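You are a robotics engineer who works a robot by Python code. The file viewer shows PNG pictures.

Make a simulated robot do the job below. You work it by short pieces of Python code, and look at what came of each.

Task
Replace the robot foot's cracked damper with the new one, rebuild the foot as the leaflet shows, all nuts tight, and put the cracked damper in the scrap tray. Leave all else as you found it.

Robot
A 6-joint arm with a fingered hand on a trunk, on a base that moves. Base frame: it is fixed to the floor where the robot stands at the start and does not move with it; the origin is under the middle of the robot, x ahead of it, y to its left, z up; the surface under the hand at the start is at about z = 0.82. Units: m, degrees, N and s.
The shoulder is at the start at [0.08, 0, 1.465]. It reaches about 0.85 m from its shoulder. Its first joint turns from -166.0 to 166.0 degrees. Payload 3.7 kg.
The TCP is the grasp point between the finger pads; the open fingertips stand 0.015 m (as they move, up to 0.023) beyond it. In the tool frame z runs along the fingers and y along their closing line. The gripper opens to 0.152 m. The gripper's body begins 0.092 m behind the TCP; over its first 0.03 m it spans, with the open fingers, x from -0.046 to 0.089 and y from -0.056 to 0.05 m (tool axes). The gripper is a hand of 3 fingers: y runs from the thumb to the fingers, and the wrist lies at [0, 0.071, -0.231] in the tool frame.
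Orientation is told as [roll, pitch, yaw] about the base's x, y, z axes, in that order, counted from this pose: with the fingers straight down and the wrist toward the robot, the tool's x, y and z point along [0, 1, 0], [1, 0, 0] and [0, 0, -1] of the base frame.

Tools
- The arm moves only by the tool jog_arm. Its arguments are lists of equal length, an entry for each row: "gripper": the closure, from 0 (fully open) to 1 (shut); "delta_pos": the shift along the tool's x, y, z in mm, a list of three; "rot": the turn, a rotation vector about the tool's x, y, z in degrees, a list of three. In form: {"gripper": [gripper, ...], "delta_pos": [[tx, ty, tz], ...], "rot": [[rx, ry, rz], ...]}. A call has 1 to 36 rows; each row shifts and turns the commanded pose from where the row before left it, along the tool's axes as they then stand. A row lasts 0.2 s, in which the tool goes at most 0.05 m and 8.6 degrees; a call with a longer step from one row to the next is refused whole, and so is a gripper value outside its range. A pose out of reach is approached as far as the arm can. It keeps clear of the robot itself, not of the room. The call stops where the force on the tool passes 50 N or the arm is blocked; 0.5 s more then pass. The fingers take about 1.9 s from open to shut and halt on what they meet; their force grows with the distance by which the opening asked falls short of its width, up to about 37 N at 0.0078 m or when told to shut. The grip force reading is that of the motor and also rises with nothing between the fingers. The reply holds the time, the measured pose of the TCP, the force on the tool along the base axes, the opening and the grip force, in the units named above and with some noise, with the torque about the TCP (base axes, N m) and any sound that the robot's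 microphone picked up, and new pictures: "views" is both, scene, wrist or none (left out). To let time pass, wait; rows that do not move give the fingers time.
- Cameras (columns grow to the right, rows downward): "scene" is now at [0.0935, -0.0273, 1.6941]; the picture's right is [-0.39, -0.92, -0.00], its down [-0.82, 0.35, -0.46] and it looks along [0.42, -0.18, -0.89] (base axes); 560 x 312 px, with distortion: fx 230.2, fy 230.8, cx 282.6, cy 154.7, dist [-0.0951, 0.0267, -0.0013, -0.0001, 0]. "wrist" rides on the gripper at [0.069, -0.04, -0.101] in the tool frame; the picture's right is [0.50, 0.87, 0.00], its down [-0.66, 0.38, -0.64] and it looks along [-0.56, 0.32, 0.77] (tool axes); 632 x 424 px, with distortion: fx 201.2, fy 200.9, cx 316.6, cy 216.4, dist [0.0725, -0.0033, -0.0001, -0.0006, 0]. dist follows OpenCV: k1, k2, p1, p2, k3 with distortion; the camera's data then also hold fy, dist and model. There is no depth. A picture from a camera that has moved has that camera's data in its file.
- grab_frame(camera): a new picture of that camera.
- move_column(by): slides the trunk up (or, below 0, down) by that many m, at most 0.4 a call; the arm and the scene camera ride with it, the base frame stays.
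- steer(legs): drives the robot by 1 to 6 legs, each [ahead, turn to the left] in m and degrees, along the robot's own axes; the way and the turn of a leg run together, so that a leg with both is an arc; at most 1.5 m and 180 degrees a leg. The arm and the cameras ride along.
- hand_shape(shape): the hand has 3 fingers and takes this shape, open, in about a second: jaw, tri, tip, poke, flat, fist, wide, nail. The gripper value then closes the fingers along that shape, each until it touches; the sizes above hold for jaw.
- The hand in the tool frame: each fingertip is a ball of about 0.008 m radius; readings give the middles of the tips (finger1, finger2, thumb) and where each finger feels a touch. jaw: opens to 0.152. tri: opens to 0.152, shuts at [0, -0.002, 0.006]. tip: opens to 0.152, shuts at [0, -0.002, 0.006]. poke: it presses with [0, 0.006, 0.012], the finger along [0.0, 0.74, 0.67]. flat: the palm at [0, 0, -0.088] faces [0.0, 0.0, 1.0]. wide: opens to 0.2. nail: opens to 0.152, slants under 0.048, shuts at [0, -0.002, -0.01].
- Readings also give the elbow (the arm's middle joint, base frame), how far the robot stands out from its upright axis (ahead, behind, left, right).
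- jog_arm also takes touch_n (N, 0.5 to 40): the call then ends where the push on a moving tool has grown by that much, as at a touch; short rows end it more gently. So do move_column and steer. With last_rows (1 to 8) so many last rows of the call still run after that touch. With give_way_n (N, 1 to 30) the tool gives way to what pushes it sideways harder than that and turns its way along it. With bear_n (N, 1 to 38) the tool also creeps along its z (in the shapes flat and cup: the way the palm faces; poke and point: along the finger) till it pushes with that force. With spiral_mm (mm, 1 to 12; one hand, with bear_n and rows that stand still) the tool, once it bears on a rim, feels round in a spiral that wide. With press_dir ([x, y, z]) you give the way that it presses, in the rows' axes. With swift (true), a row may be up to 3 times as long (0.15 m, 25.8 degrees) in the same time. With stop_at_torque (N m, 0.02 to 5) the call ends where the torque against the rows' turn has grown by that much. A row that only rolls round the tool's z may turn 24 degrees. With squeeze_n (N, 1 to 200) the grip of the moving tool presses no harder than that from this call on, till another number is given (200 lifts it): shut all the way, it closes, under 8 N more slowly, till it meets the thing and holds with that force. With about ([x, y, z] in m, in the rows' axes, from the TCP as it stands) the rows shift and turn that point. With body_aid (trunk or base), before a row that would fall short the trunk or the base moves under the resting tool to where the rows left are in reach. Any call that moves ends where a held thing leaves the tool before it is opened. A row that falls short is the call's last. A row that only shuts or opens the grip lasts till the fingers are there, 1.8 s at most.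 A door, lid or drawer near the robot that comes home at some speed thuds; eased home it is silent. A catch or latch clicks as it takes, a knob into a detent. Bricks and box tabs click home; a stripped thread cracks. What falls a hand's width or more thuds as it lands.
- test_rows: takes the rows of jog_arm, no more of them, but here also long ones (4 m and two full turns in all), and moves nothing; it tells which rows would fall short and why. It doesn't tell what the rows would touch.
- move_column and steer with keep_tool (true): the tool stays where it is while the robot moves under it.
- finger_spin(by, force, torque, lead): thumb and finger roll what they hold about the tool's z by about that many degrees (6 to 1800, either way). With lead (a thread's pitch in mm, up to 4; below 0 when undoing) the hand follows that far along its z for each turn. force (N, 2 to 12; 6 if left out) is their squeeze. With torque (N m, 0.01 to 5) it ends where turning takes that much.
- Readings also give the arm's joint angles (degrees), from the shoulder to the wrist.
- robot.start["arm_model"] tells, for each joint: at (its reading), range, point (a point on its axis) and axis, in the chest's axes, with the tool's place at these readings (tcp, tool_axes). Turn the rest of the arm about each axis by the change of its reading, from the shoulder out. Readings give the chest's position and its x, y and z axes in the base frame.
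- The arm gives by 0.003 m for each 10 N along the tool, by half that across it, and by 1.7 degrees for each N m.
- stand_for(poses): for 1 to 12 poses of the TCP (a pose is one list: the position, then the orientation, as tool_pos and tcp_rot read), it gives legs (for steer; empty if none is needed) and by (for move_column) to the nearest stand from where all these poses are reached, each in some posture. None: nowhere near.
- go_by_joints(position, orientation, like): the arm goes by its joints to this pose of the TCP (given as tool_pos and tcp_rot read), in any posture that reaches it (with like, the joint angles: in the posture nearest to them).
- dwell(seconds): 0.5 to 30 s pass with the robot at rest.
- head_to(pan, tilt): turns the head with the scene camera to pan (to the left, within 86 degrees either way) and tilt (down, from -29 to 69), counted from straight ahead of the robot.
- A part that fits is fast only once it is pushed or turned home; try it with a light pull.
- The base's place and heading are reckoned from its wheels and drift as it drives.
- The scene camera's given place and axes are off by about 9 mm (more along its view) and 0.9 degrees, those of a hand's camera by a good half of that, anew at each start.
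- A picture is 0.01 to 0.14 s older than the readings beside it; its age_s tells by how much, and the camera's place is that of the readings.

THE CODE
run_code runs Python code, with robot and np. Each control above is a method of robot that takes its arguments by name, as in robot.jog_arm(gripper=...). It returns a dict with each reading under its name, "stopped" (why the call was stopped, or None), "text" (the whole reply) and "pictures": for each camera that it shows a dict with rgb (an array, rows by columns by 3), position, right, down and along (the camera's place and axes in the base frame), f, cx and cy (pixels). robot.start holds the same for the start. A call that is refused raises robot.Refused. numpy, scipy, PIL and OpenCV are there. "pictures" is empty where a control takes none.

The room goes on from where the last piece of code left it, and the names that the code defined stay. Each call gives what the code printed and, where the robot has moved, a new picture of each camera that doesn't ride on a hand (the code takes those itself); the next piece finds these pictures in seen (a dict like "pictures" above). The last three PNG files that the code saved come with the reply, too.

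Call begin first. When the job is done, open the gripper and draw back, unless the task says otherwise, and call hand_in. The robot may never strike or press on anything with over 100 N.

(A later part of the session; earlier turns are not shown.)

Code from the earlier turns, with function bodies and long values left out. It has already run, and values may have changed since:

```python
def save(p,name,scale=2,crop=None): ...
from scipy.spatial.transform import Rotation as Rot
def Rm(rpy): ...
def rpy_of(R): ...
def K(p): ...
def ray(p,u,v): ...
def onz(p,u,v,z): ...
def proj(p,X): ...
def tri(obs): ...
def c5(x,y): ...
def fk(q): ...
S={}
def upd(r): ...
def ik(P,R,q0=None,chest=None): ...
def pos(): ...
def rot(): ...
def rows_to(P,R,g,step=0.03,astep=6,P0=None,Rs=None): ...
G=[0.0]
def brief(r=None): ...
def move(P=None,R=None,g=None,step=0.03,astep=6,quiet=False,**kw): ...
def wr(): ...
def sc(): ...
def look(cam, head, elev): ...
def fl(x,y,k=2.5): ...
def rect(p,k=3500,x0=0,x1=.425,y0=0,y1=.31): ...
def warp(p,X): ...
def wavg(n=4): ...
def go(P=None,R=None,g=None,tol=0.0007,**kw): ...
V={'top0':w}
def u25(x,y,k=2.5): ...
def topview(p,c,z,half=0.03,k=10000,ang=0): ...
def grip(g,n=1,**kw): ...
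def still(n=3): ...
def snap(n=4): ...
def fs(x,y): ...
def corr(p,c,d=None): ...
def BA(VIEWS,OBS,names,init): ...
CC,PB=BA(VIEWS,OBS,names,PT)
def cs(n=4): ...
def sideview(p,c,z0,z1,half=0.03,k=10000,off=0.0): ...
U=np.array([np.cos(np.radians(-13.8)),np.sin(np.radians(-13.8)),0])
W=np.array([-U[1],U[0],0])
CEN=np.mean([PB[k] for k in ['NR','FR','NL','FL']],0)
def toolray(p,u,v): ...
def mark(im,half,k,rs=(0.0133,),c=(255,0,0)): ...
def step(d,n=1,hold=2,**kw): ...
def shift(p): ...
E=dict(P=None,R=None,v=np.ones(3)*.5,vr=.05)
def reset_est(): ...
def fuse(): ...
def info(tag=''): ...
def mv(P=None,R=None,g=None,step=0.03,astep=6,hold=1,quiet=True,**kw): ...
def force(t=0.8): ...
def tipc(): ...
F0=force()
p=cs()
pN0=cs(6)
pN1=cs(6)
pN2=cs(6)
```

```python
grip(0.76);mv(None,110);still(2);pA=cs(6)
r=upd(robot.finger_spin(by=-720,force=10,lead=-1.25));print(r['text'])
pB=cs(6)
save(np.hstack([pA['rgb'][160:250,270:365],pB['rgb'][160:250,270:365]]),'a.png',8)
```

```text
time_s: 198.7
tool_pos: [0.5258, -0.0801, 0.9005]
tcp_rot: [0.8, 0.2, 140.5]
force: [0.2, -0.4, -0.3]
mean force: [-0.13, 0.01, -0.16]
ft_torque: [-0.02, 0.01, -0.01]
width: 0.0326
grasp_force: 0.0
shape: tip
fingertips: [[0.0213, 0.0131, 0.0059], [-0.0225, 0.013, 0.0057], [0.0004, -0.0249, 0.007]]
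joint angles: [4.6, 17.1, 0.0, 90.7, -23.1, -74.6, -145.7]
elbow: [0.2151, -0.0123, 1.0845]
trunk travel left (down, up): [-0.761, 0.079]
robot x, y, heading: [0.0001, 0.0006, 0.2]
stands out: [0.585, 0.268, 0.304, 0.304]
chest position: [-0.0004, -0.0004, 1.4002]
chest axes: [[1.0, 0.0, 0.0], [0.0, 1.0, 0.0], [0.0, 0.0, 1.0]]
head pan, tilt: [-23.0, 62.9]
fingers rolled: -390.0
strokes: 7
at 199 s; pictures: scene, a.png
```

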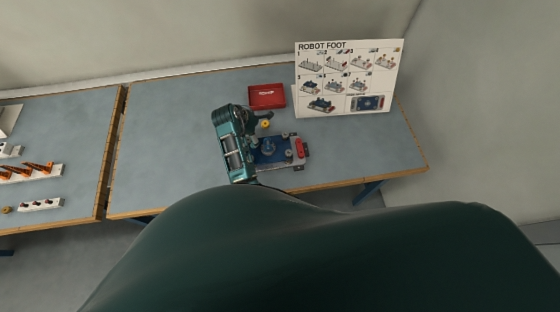

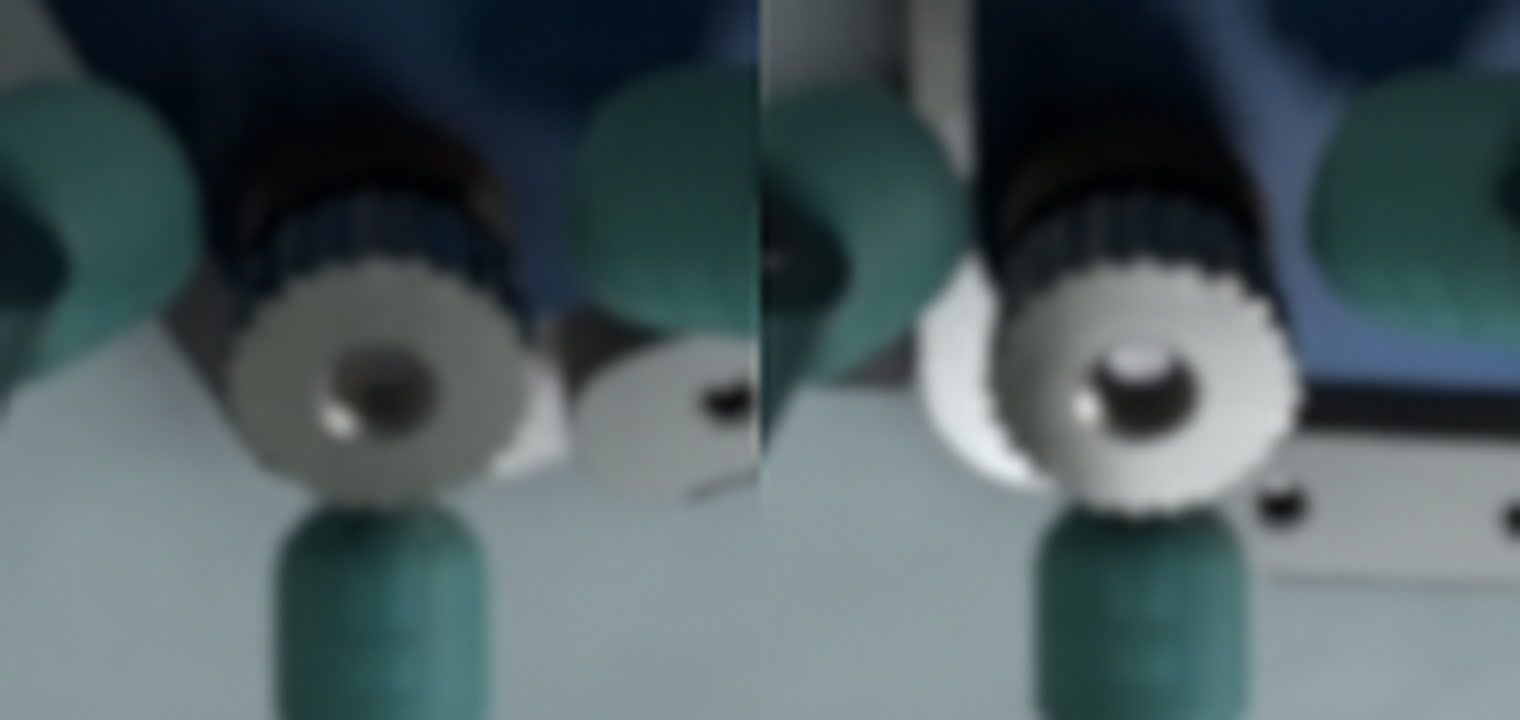

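```python
import time
t0=time.time()
reset_est();E['P'][:2]=PB['FL'][:2];G[0]=0.785
mv(None,110);pB=cs(6)
r=upd(robot.finger_spin(by=-1800,force=8,lead=-1.5));print(r['text']);print(time.time()-t0)
pC=cs(6)
save(np.hstack([pB['rgb'][160:250,270:365],pC['rgb'][160:250,270:365]]),'a.png',8)
```

```text
time_s: 263.6
tool_pos: [0.5262, -0.0803, 0.9024]
tcp_rot: [0.4, 0.1, 140.1]
force: [-0.2, -0.2, 0.1]
mean force: [-0.05, 0.15, -0.01]
ft_torque: [-0.01, -0.01, 0.01]
width: 0.0309
grasp_force: 0.1
shape: tip
fingertips: [[0.0198, 0.0124, 0.0063], [-0.0193, 0.0125, 0.0057], [0.0006, -0.024, 0.0057]]
joint angles: [4.8, 17.2, 0.0, 91.0, -22.8, -75.2, -145.8]
elbow: [0.2162, -0.0103, 1.0853]
trunk travel left (down, up): [-0.761, 0.079]
robot x, y, heading: [0.0001, 0.0006, 0.2]
stands out: [0.585, 0.268, 0.304, 0.304]
chest position: [-0.0005, -0.0004, 1.4002]
chest axes: [[1.0, 0.0, 0.0], [0.0, 1.0, 0.0], [0.0, 0.0, 1.0]]
head pan, tilt: [-23.0, 62.9]
fingers rolled: -390.0
strokes: 7
154.77599453926086
at 264 s; pictures: scene, a.png
```

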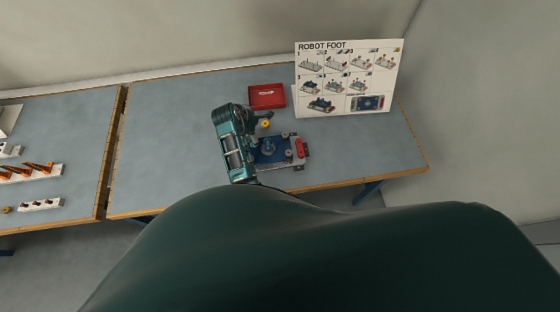

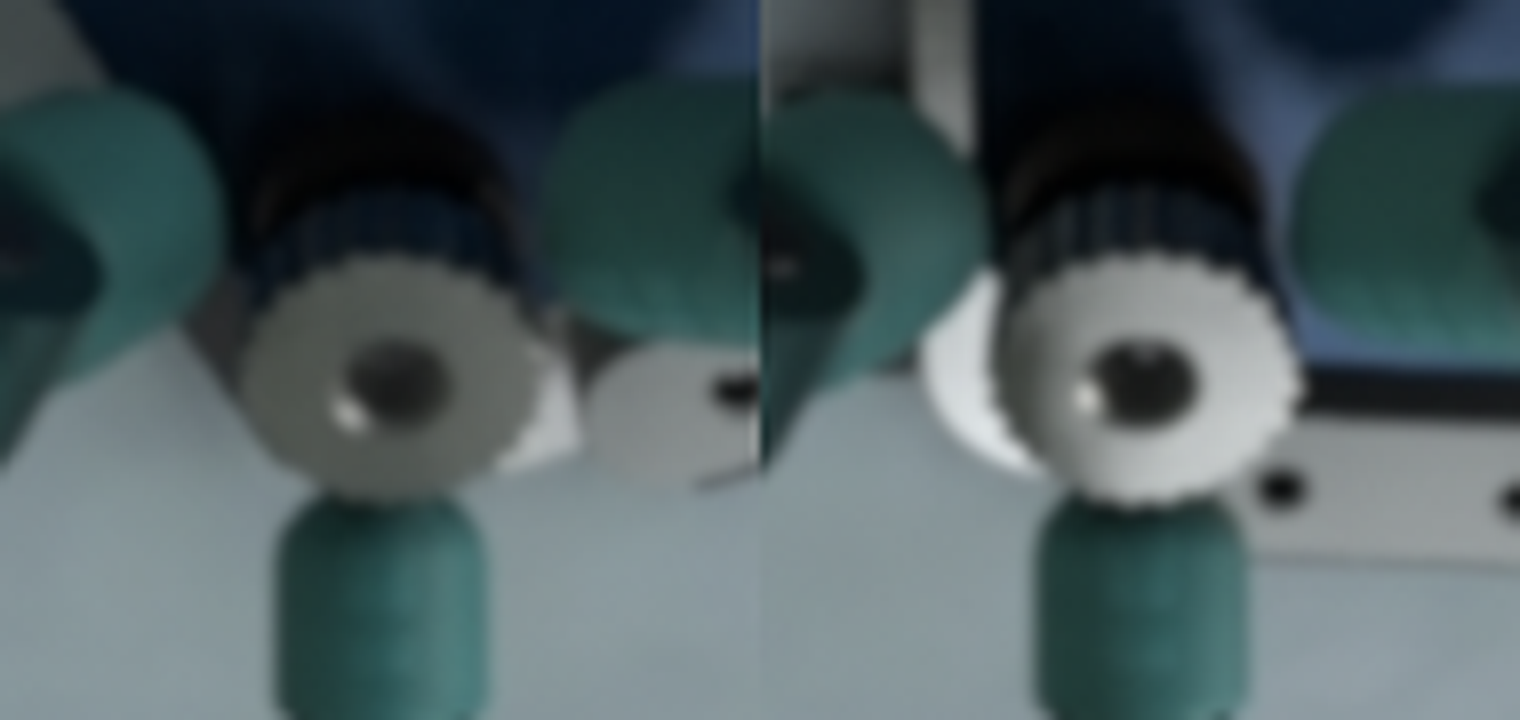

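```python
def spin_tail(r):
    L=r['text'].split('\n');i=[j for j,l in enumerate(L) if l.startswith('head pan')][0];return L[i+1:]
def crop(p): return p['rgb'][150:250,270:365]
def after_spin(xy):
    reset_est();E['P'][:2]=xy;E['v'][:2]=.3;G[0]=float(np.clip(1-S['width']/0.151,0,1))
ims=[crop(pC)]
for i in range(3):
    after_spin(PB['FL'][:2]);mv(None,110)
    r=upd(robot.finger_spin(by=-1800,force=8,lead=-1.5));print(S['tool_pos'],S['tcp_rot'],S['width'],S['grasp_force'],r['stopped'],spin_tail(r))
    ims.append(crop(cs()))
    if S['grasp_force']>1 or r['stopped'] or len(spin_tail(r))>2: break
save(np.hstack(ims),'a.png',4.5)
```

```text
[0.5258, -0.0789, 0.9039] [1.5, -0.5, 140.7] 0.0311 0.1 None ['fingers rolled: -390.0', 'strokes: 7']
[0.5265, -0.0815, 0.9075] [0.9, 0.0, 140.7] 0.0228 8.4 it has come off its thread and is still held ['fingers rolled: -270.0', 'strokes: 5', 'stopped: it has come off its thread and is still held']
at 372 s; pictures: scene, a.png
```

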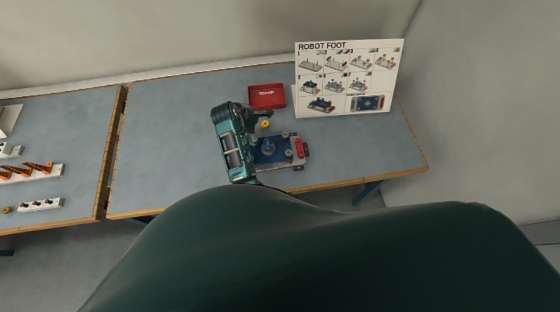

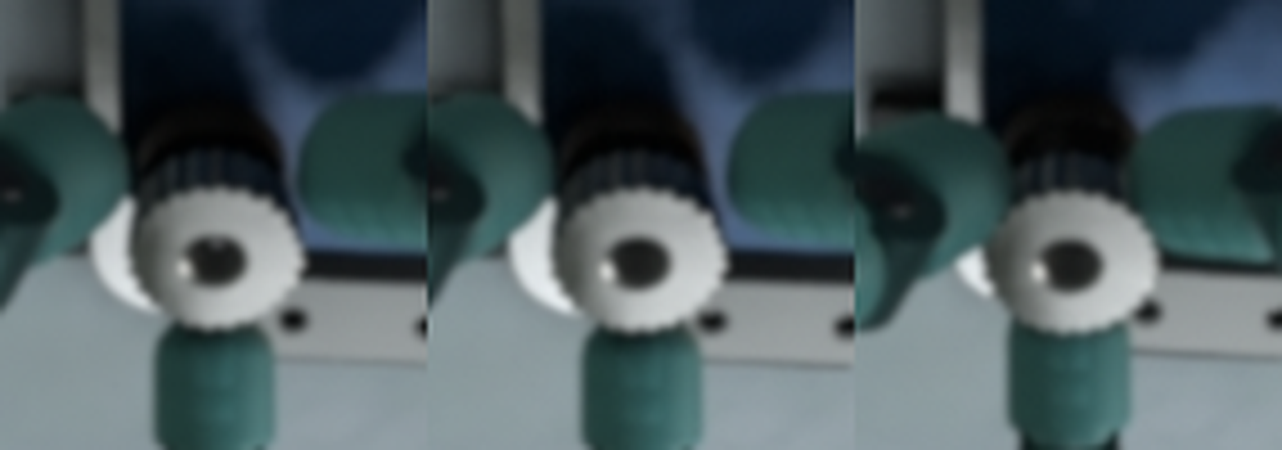

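```python
reset_est();G[0]=1.0
mv(E['P']+[0,0,0.012],step=0.002,squeeze_n=10,quiet=False)
p1=cs()
mv(E['P']+[0,0,0.025],step=0.006,quiet=False)
mv([*PB['FL'][:2],0.95],120);p2=cs(6)
save(np.hstack([p1['rgb'][120:250,250:385],p2['rgb'][120:250,250:385]]),'a.png',6)
def uw(u,w,z=0.0):
    X=CEN+u*U+w*W;X[2]=z;return X
for u,w_ in [(-.08,-.2),(-.08,-.27),(-.08,-.34),(-.01,-.2),(-.01,-.27),(-.01,-.34),(-.08,.2),(-.08,.27),(-.08,.34),(-.01,.2),(-.01,.27),(-.01,.34)]:
    o=[]
    for z in [.836,.95]:
        ok=[y for y in range(20,210,10) if ik(uw(u,w_,z),Rm([0,0,y]),[10,20,0,70,-30,-80,-100])[1]<.5];o.append((ok[0],ok[-1]) if ok else None)
    print(u,w_,uw(u,w_),o)
ptop=corr(V['top0'],CC);print([(onz(ptop,*u25(*a),.8205)-CEN)@U for a in[(1110,0),(1250,325),(1425,650)]])
```

```text
t 373.4 est [ 0.5266 -0.0802  0.9203] pos [0.5268, -0.0784, 0.9214] [0.9, 0.0, 140.7] F [0.2, 0.9, -0.5] T [-0.02, -0.04, -0.05] w 0.0232 gf 9.8  ['touch: [[0.0116, 0.0064, 0.0047], [-0.0113, 0.0078, 0.0057], [-0.0004, -0.0123, 0.0058]]']
 t 374.7 est [ 0.5269 -0.0797  0.9453] pos [0.5274, -0.0787, 0.9454] [0.9, 0.0, 140.7] F [-0.3, 0.6, -0.5] T [-0.01, -0.02, -0.02] w 0.0232 gf 10.0  ['touch: [[0.0119, 0.0064, 0.0049], [-0.0108, 0.0067, 0.0058], [-0.0008, -0.013, 0.0059]]']
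-0.08 -0.2 [ 0.3464 -0.3135  0.    ] [(20, 120), (50, 120)]
-0.08 -0.27 [ 0.3297 -0.3815  0.    ] [(20, 110), (30, 110)]
-0.08 -0.34 [ 0.313  -0.4495  0.    ] [(40, 110), (20, 110)]
-0.01 -0.2 [ 0.4144 -0.3302  0.    ] [(20, 130), (40, 120)]
-0.01 -0.27 [ 0.3977 -0.3982  0.    ] [(50, 120), (20, 120)]
-0.01 -0.34 [ 0.381  -0.4662  0.    ] [(80, 110), (30, 110)]
-0.08 0.2 [0.4418 0.0749 0.    ] [(80, 180), (110, 180)]
-0.08 0.27 [0.4585 0.1429 0.    ] [(70, 190), (120, 190)]
-0.08 0.34 [0.4752 0.2109 0.    ] [(70, 200), (120, 200)]
-0.01 0.2 [0.5098 0.0582 0.    ] [(20, 180), (100, 180)]
-0.01 0.27 [0.5265 0.1262 0.    ] [(80, 190), (100, 180)]
-0.01 0.34 [0.5432 0.1942 0.    ] [(120, 190), (50, 190)]
[np.float64(-0.1595400148922965), np.float64(-0.15797892144899903), np.float64(-0.15740290729547413)]
at 376 s; pictures: scene, a.png
```

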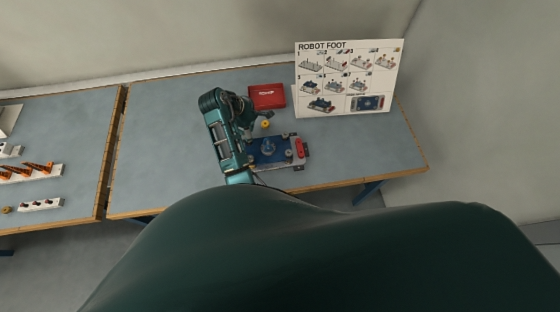

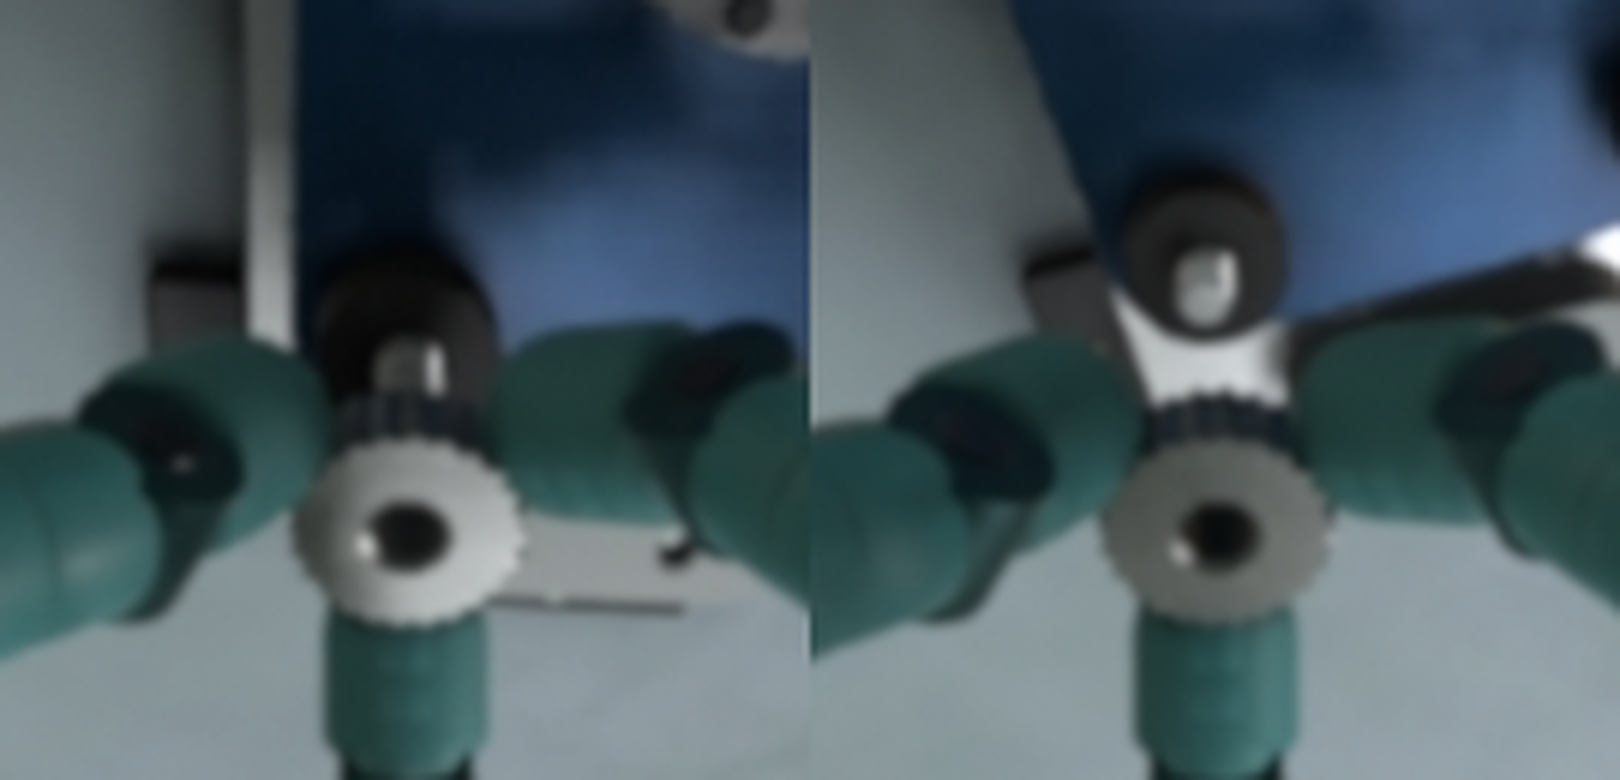

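```python
PARK={'nFL':(uw(0.04,-0.275),100),'nFR':(uw(0.04,-0.21),100),'nNL':(uw(-0.025,-0.275),100),'nNR':(uw(-0.025,-0.21),100),
      'rFR':(uw(-0.09,-0.275),95),'rNR':(uw(-0.09,-0.21),95),'rFL':(uw(-0.09,0.28),135),'rNL':(uw(-0.09,0.21),130)}
for k,(P,y) in PARK.items(): print(k,P,[ik([P[0],P[1],z],Rm([0,0,y]),[10,20,0,70,-30,-80,-100])[1] for z in(.835,.97)])
def over(xy,yaw,z=0.965):
    if E['P'][2]<z-0.002: mv([*E['P'][:2],z],step=0.012)
    return mv([xy[0],xy[1],z],yaw,step=0.025,astep=5)
def setdown(name,gopen=0.76,z0=0.846,dz=0.014):
    P,y=PARK[name];over(P,y);mv([P[0],P[1],z0+0.02],y,step=0.02);mv([P[0],P[1],z0],y,step=0.008,hold=2)
    r=mv([P[0],P[1],z0-dz],y,step=0.001,touch_n=2)
    a=cs();zt=pos()[2]
    grip(gopen);grip(gopen,2);info();b=cs()
    mv(E['P']+[0,0,0.03],step=0.008);c=cs()
    save(np.hstack([x['rgb'][130:260,250:385] for x in(a,b,c)]),'a.png',4)
    return c
if ik([*PARK['nFL'][0][:2],.835],Rm([0,0,100]))[1]<.5: pk=setdown('nFL')
```

```text
nFL [ 0.445 -0.415  0.   ] [0.0, 0.0]
nFR [ 0.4605 -0.3519  0.    ] [0.0, 0.0]
nNL [ 0.3819 -0.3995  0.    ] [0.0, 0.0]
nNR [ 0.3974 -0.3364  0.    ] [0.0, 0.0]
rFR [ 0.3188 -0.384   0.    ] [0.0, 0.0]
rNR [ 0.3343 -0.3209  0.    ] [0.0, 0.0]
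rFL [0.4512 0.155  0.    ] [0.0, 0.0]
rNL [0.4345 0.087  0.    ] [0.0, 0.0]
 t 386.6 est [ 0.445  -0.415   0.8348] pos [0.4451, -0.4145, 0.8348] [-0.2, 0.0, 100.0] F [-0.7, 0.3, 0.6] T [0.03, -0.01, 0.01] w 0.0232 gf 9.8 stopped in row 15: the force on the tool changed by as much as was asked; the commanded pose now lies on the row's line, as far along as the tool got ['touch: [[0.0119, 0.006, 0.0053], [-0.0115, 0.0067, 0.005], [0.0001, -0.0126, 0.0067]]']
 t 388.5 est [ 0.445  -0.415   0.8348] pos [0.4452, -0.4147, 0.8347] [-0.3, 0.0, 100.0] F [0.4, -0.2, -0.7] T [0.03, -0.01, 0.01] w 0.0378 gf 0.1  []
at 390 s; pictures: scene, a.png
```

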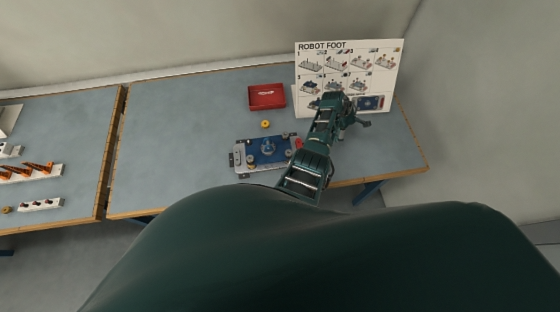

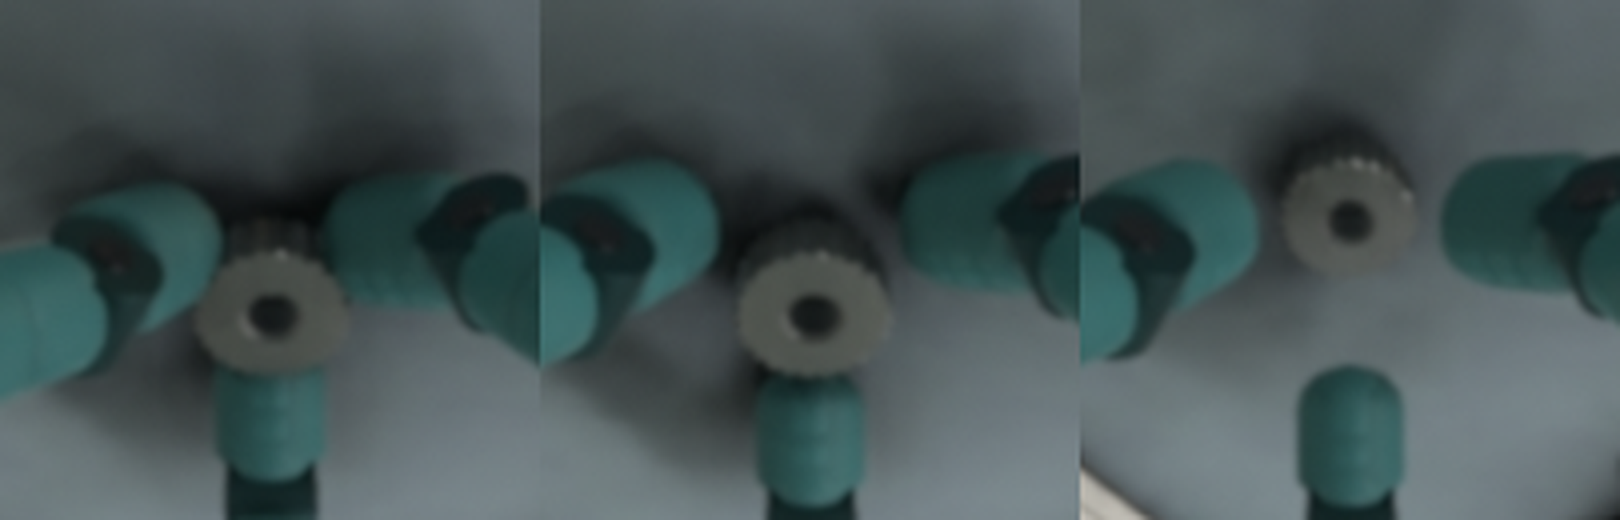

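```python
def loosen(k,y0,y1):
    xy=PB[k][:2]
    G[0]=0.74;over(xy,y0);mv([*xy,0.918],y0,step=0.02);mv([*xy,0.900],y0,step=0.004,touch_n=4,hold=2)
    if S['stopped']: raise Exception('touch')
    a=cs()
    grip(1.0,1,squeeze_n=6);grip(1.0,2);info();print(tipc())
    grip(1.0,4,squeeze_n=30)
    T=[]
    for y in list(np.arange(y0+3,y0+13,3))+list(np.linspace(y0+12,y1,5)[1:]):
        mv(None,y,hold=2,astep=4);T.append((round(float(y)),S['ft_torque'][2],round(float(np.linalg.norm(S['force'])),1)))
        if S['stopped']: raise Exception('stop')
    print(T);b=cs()
    grip(0.77)
    return [crop(a),crop(b)]
def unscrew(k,y,n=5):
    ims=[];tot=0
    for i in range(n):
        mv(None,y)
        r=upd(robot.finger_spin(by=-1800,force=10,lead=-1.5));print(S['tool_pos'],S['tcp_rot'],S['width'],S['grasp_force'],spin_tail(r))
        ims.append(crop(cs()))
        if S['grasp_force']>1 or r['stopped'] or len(spin_tail(r))>2: break
        after_spin(PB[k][:2])
    return ims
ims=loosen('FR',75,135)
ims+=unscrew('FR',105)
save(np.hstack(ims),'a.png',3)
```

```text
t 399.1 est [ 0.4917 -0.2149  0.8996] pos [0.4908, -0.2145, 0.8982] [-0.1, 0.1, 74.7] F [-0.6, -0.2, -0.5] T [0.0, -0.01, 0.0] w 0.0253 gf 4.4  ['touch: [[0.0108, 0.005, 0.006], [-0.0126, 0.0061, 0.0062], [-0.0009, -0.0147, 0.0059]]']
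(array([-0.4827, -0.96  ]), np.float64(19.464800891176154), np.float64(6.133333333333334))
[(78, -0.17, 2.8), (81, -0.13, 2.5), (84, -0.18, 2.8), (87, -0.28, 4.3), (99, -0.25, 4.0), (111, -0.25, 1.7), (123, -0.2, 4.4), (135, -0.17, 3.1)]
[0.4924, -0.2159, 0.8988] [0.7, -0.5, 125.7] 0.0289 0.1 ['fingers rolled: -381.0', 'strokes: 7']
[0.4929, -0.2155, 0.8991] [0.2, 0.2, 125.5] 0.0293 0.0 ['fingers rolled: -380.0', 'strokes: 6']
[0.4919, -0.216, 0.9] [0.0, 0.9, 125.2] 0.0292 0.0 ['fingers rolled: -380.0', 'strokes: 6']
[0.493, -0.2156, 0.9032] [0.2, -0.2, 125.5] 0.0229 6.9 ['fingers rolled: -320.0', 'strokes: 5', 'stopped: it has come off its thread and is still held']
at 666 s; pictures: scene, a.png
```

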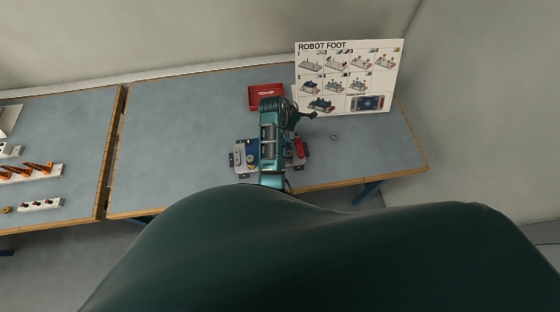

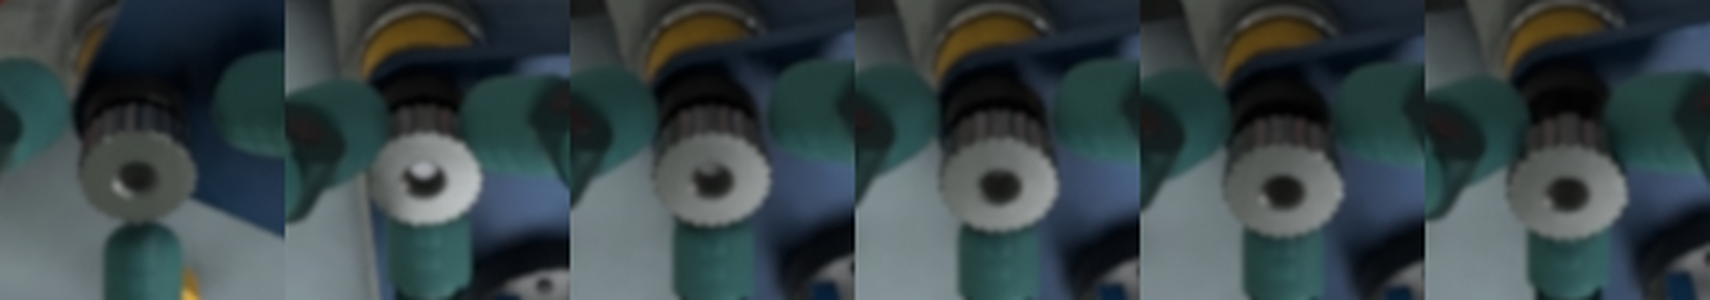

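```python
def liftoff(k,sq=10):
    reset_est();G[0]=1.0
    mv(E['P']+[0,0,0.012],step=0.002,squeeze_n=sq,quiet=False)
    mv(E['P']+[0,0,0.02],step=0.005)
    mv([*PB[k][:2],0.945],120);p=cs(6);STUDV[k]=p
    save(p['rgb'][120:250,250:385],'b.png',5)
    info()
    return S['grasp_force']>3 and 0.018<S['width']<0.03
STUDV={'FL':p2}
if liftoff('FR'): pk=setdown('nFR')
```

```text
t 667.9 est [ 0.4935 -0.2156  0.9147] pos [0.4942, -0.2156, 0.9141] [0.2, -0.2, 125.5] F [0.5, 0.2, 0.6] T [-0.01, -0.03, 0.0] w 0.0229 gf 6.8  ['touch: [[0.0117, 0.0068, 0.0051], [-0.0116, 0.0061, 0.0054], [0.0003, -0.0132, 0.0049]]']
 t 669.9 est [ 0.4914 -0.2151  0.9448] pos [0.4898, -0.2153, 0.9441] [0.0, 0.2, 120.0] F [-0.6, 0.3, -0.1] T [-0.01, 0.0, -0.01] w 0.0237 gf 6.9  ['touch: [[0.0112, 0.0073, 0.0053], [-0.0107, 0.0058, 0.0038], [0.0, -0.0132, 0.0054]]']
 t 678.7 est [ 0.4605 -0.3519  0.835 ] pos [0.4608, -0.3514, 0.835] [0.1, 0.0, 100.2] F [1.2, -0.7, -0.1] T [-0.02, -0.02, 0.0] w 0.023 gf 6.8 stopped in row 14: the force on the tool changed by as much as was asked; the commanded pose now lies on the row's line, as far along as the tool got ['touch: [[0.0108, 0.0073, 0.0048], [-0.0118, 0.0054, 0.0054], [0.0001, -0.0139, 0.0055]]']
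 t 680.4 est [ 0.4605 -0.3519  0.835 ] pos [0.4606, -0.3515, 0.8351] [0.1, 0.0, 100.2] F [-0.2, 0.4, 1.2] T [0.02, -0.01, -0.01] w 0.0381 gf 0.1  ['touch: [-, [-0.0227, 0.013, 0.0148], -]']
at 682 s; pictures: scene, b.png, a.png
```

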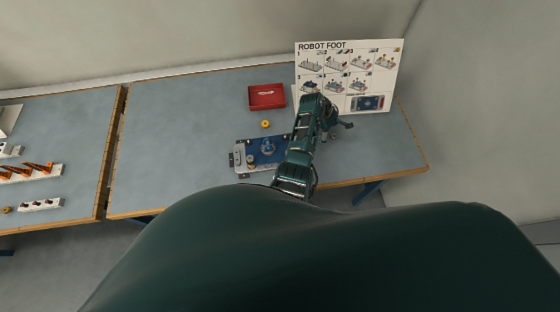

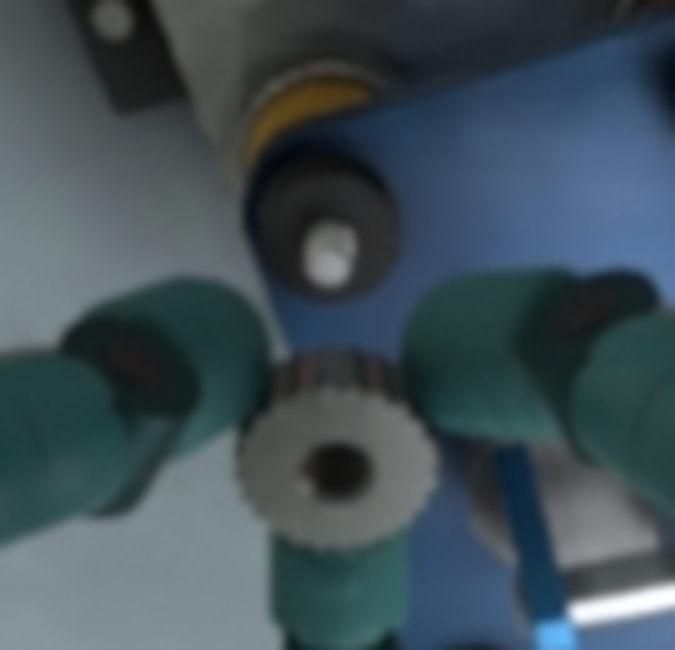

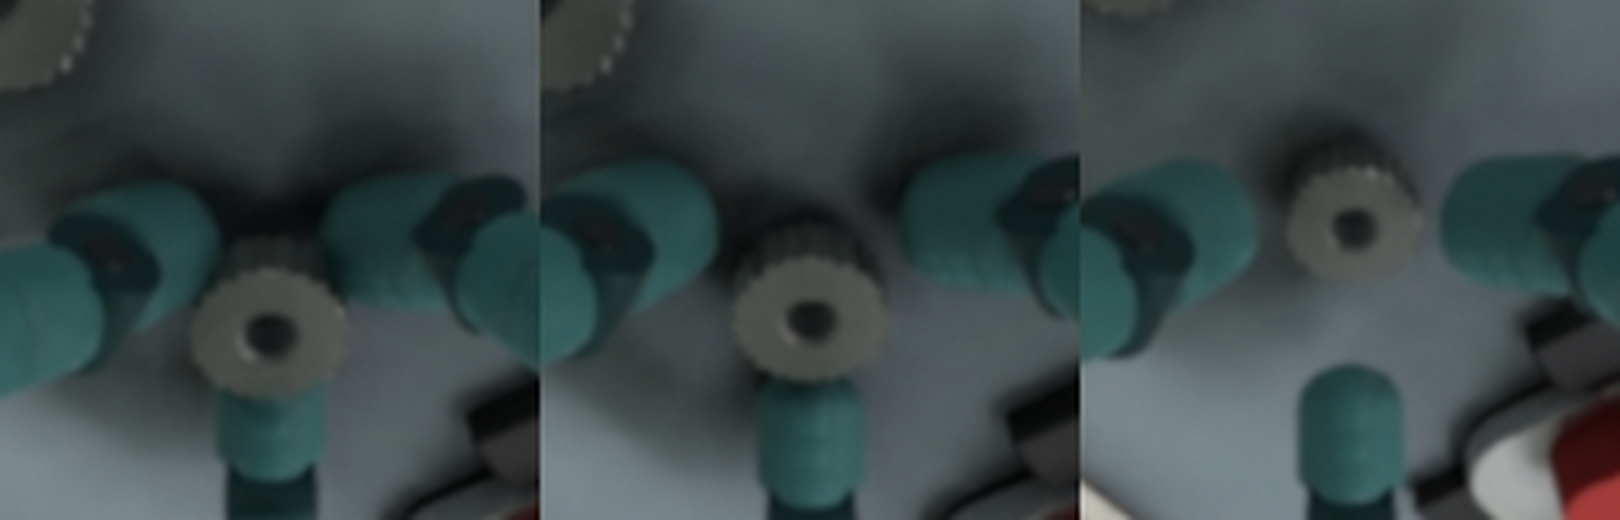

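```python
def unscrew(k,y,n=6,tot=60):
    ims=[]
    for i in range(n):
        mv([*PB[k][:2],0.9005+tot/360*0.0015],y,hold=2)
        r=upd(robot.finger_spin(by=-1800,force=10,lead=-1.5));t=spin_tail(r);tot+=abs(float([l for l in t if l.startswith('fingers rolled')][0].split(':')[1]))
        print(tot,S['tool_pos'],S['tcp_rot'],S['width'],S['grasp_force'],t)
        ims.append(crop(cs()))
        if S['grasp_force']>1 or r['stopped'] or len(t)>2: break
        after_spin(PB[k][:2])
    return ims
ims=loosen('NR',75,135)
ims+=unscrew('NR',95)
save(np.hstack(ims),'a.png',3)
```

```text
t 690.5 est [ 0.4186 -0.1976  0.8999] pos [0.4195, -0.1996, 0.8998] [0.2, -0.2, 74.9] F [-0.6, -0.1, -1.0] T [-0.03, -0.02, -0.01] w 0.0226 gf 4.1  ['touch: [[0.012, 0.0075, 0.0057], [-0.0107, 0.0081, 0.006], [0.0003, -0.0121, 0.0063]]']
(array([0.0255, 1.1784]), np.float64(19.97841556241595), np.float64(6.133333333333334))
[(78, -0.03, 3.3), (81, -0.21, 4.1), (84, -0.25, 5.0), (87, -0.25, 2.4), (99, -0.19, 2.0), (111, -0.21, 5.0), (123, -0.16, 3.3), (135, -0.16, 5.0)]
260.0 [0.4185, -0.1975, 0.9045] [0.5, 0.0, 115.5] 0.0305 0.1 ['fingers rolled: -200.0', 'strokes: 7']
500.0 [0.42, -0.1984, 0.9006] [0.0, 0.5, 115.5] 0.0307 0.1 ['fingers rolled: -240.0', 'strokes: 7']
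740.0 [0.4178, -0.1966, 0.9027] [0.7, -0.1, 114.8] 0.0314 0.1 ['fingers rolled: -240.0', 'strokes: 7']
980.0 [0.4194, -0.1978, 0.9033] [0.3, -0.4, 115.6] 0.0315 0.1 ['fingers rolled: -240.0', 'strokes: 7']
1220.0 [0.4178, -0.1982, 0.9055] [0.6, 0.2, 115.3] 0.0305 0.1 ['fingers rolled: -240.0', 'strokes: 7']
1460.0 [0.4187, -0.1974, 0.9059] [0.4, -0.8, 115.1] 0.0305 0.0 ['fingers rolled: -240.0', 'strokes: 7']
at 1103 s; pictures: scene
```

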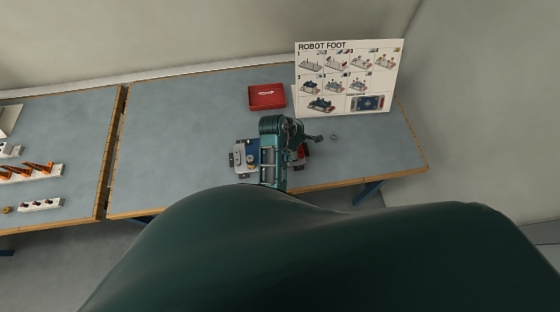

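```python
ims2=unscrew('NR',95,n=2,tot=1460)
save(np.hstack(ims[-3:]+ims2),'a.png',3)
```

```text
1580.0 [0.4203, -0.1979, 0.9132] [0.7, -0.1, 115.5] 0.0233 7.1 ['fingers rolled: -120.0', 'strokes: 3', 'stopped: it has come off its thread and is still held']
at 1131 s; pictures: scene, a.png
```

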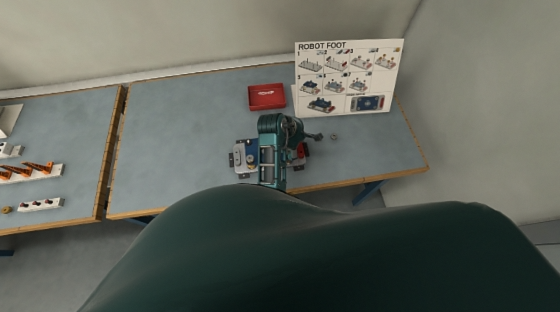

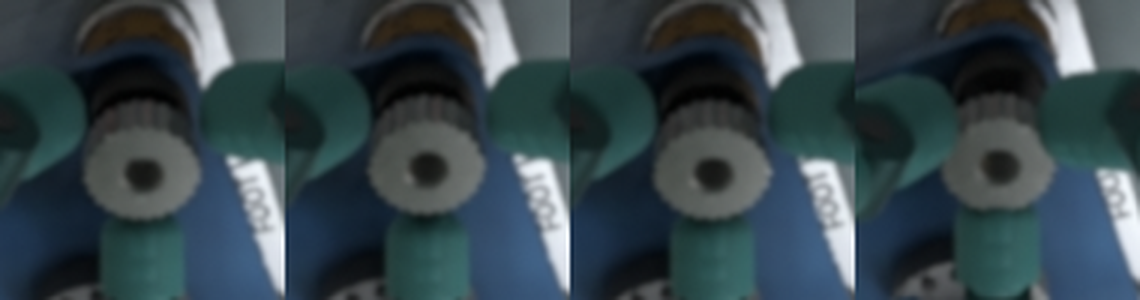

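```python
if liftoff('NR'):
    pk=setdown('nNR')
    ims=loosen('NL',90,150)
    ims+=unscrew('NL',120,n=7)
    save(np.hstack(ims[-5:]),'c.png',3)
```

```text
t 1132.6 est [ 0.4198 -0.1972  0.9253] pos [0.4192, -0.1963, 0.9255] [0.7, -0.1, 115.5] F [0.4, 0.5, 0.0] T [0.01, -0.01, -0.04] w 0.0233 gf 7.3  ['touch: [[0.0124, 0.0062, 0.0063], [-0.0111, 0.0057, 0.0059], [-0.0001, -0.012, 0.0058]]']
 t 1134.7 est [ 0.418 -0.197  0.945] pos [0.417, -0.1967, 0.945] [-0.1, 0.0, 119.8] F [0.0, 0.1, -1.3] T [0.0, 0.02, -0.01] w 0.0233 gf 7.2  ['touch: [[0.0119, 0.0069, 0.0055], [-0.011, 0.0061, 0.0055], [-0.0013, -0.0133, 0.006]]']
 t 1142.5 est [ 0.3974 -0.3364  0.8386] pos [0.3977, -0.338, 0.8386] [-0.1, 0.0, 99.9] F [-0.8, 0.7, 1.8] T [-0.01, 0.0, -0.01] w 0.0236 gf 8.3 stopped in row 11: the force on the tool changed by as much as was asked; the commanded pose now lies on the row's line, as far along as the tool got ['touch: [[0.0127, 0.0068, 0.0042], [-0.0108, 0.0062, 0.0065], [0.0006, -0.0132, 0.006]]']
 t 1144.2 est [ 0.3974 -0.3364  0.8386] pos [0.3987, -0.3367, 0.8391] [-0.2, 0.0, 99.9] F [0.8, 0.2, 0.4] T [0.02, -0.02, 0.01] w 0.0366 gf 0.0  []
 t 1156.4 est [ 0.4519 -0.0619  0.9004] pos [0.4528, -0.0625, 0.9009] [0.1, 0.0, 90.2] F [1.9, 2.3, 1.3] T [0.07, -0.02, 0.03] w 0.0229 gf 6.4  ['touch: [[0.0116, 0.0073, 0.0053], [-0.0124, 0.0069, 0.0066], [0.0, -0.0126, 0.0048]]']
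(array([0.1207, 1.2134]), np.float64(19.118074941899707), np.float64(6.066666666666667))
[(93, -0.15, 3.4), (96, -0.23, 2.5), (99, -0.28, 3.1), (102, -0.27, 3.3), (114, -0.24, 3.6), (126, -0.16, 5.0), (138, -0.17, 5.0), (150, -0.15, 4.5)]
300.0 [0.4524, -0.0607, 0.9018] [0.6, -0.4, 141.1] 0.0335 0.0 ['fingers rolled: -240.0', 'strokes: 7']
540.0 [0.4504, -0.0623, 0.9028] [0.2, 0.2, 139.8] 0.0354 0.1 ['fingers rolled: -240.0', 'strokes: 7']
780.0 [0.4506, -0.0626, 0.9028] [1.1, -0.6, 140.4] 0.0345 0.1 ['fingers rolled: -240.0', 'strokes: 7']
1020.0 [0.4512, -0.061, 0.9048] [0.6, 0.1, 139.8] 0.0339 0.0 ['fingers rolled: -240.0', 'strokes: 7']
1260.0 [0.4534, -0.0608, 0.9037] [1.3, -0.7, 140.5] 0.0335 0.0 ['fingers rolled: -240.0', 'strokes: 7']
1500.0 [0.4526, -0.061, 0.9056] [1.0, 0.0, 140.4] 0.0321 0.0 ['fingers rolled: -240.0', 'strokes: 7']
1620.0 [0.4524, -0.06, 0.9108] [0.6, 0.4, 140.0] 0.0235 10.1 ['fingers rolled: -120.0', 'strokes: 3', 'stopped: it has come off its thread and is still held']
at 1600 s; pictures: scene, b.png, a.png, c.png
```

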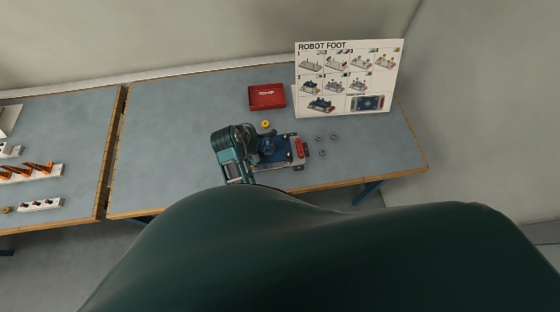

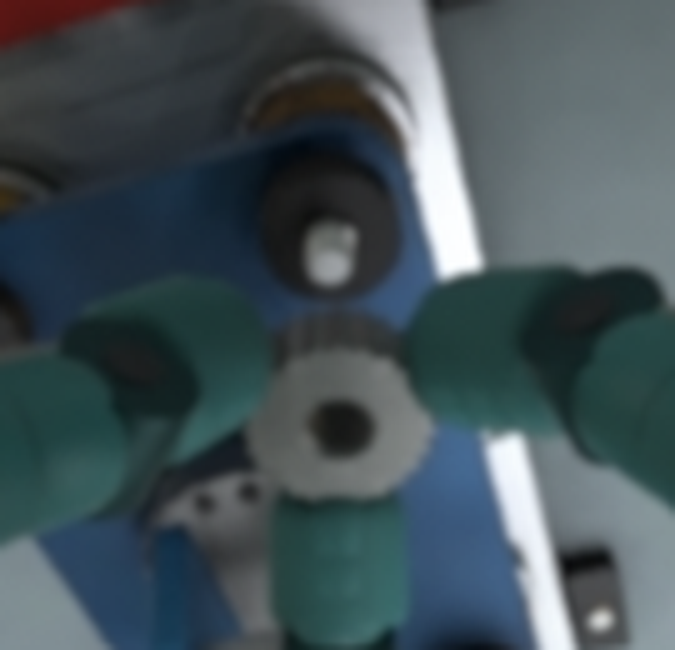

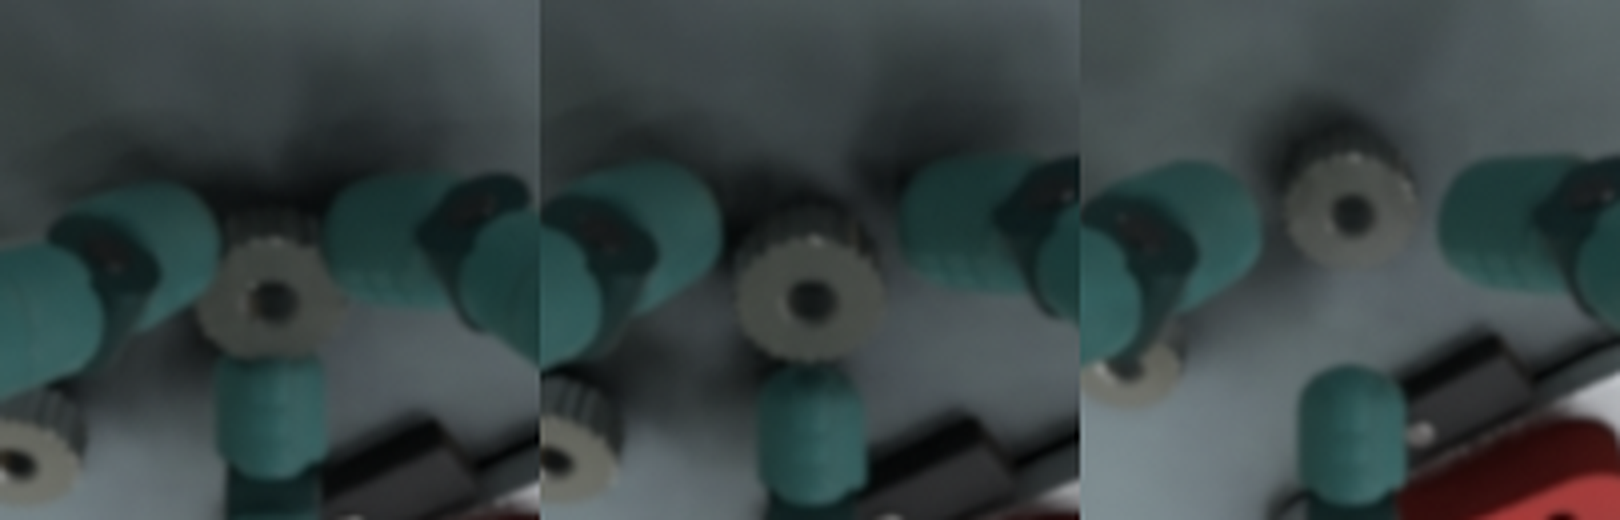

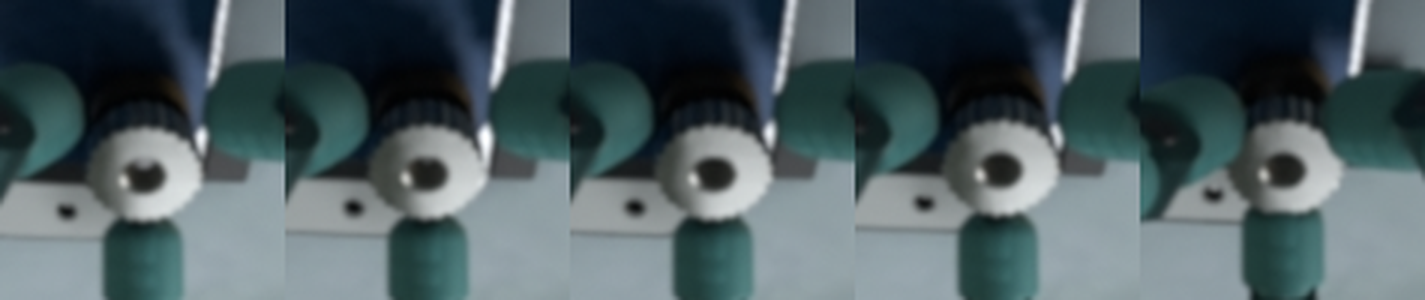

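```python
if liftoff('NL'):
    pk=setdown('nNL')
    G[0]=0.5;over(uw(0.0,0.0),106.2,0.98);still(2);p=cs(6);save(p,'c.png',2.5);V['rings']=p
```

```text
t 1601.5 est [ 0.4525 -0.0597  0.9228] pos [0.4526, -0.0594, 0.9227] [0.5, 0.4, 140.0] F [0.5, 0.1, -0.7] T [0.0, -0.02, 0.01] w 0.0235 gf 10.3  ['touch: [[0.0114, 0.0074, 0.0058], [-0.0118, 0.0053, 0.0061], [0.0012, -0.0129, 0.0061]]']
 t 1604.2 est [ 0.4519 -0.0617  0.9452] pos [0.4528, -0.0615, 0.9457] [0.2, -0.2, 119.9] F [0.2, 0.0, -0.1] T [0.0, 0.04, 0.03] w 0.0235 gf 9.7  ['touch: [[0.0117, 0.0069, 0.0061], [-0.0111, 0.006, 0.006], [0.0005, -0.0137, 0.0056]]']
 t 1614.1 est [ 0.3816 -0.3995  0.8384] pos [0.3816, -0.3992, 0.8384] [0.1, 0.1, 100.1] F [1.1, -0.1, 1.1] T [-0.01, 0.01, -0.03] w 0.0246 gf 9.8 stopped in row 12: the force on the tool changed by as much as was asked; the commanded pose now lies on the row's line, as far along as the tool got ['touch: [[0.0118, 0.0067, 0.0053], [-0.0114, 0.0063, 0.005], [0.001, -0.014, 0.0053]]']
 t 1616.0 est [ 0.3816 -0.3995  0.8384] pos [0.3828, -0.3973, 0.837] [0.1, 0.1, 100.1] F [-0.5, 0.5, 0.9] T [-0.05, -0.02, -0.01] w 0.0374 gf 0.1  []
at 1623 s; pictures: scene, b.png, a.png, c.png
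```

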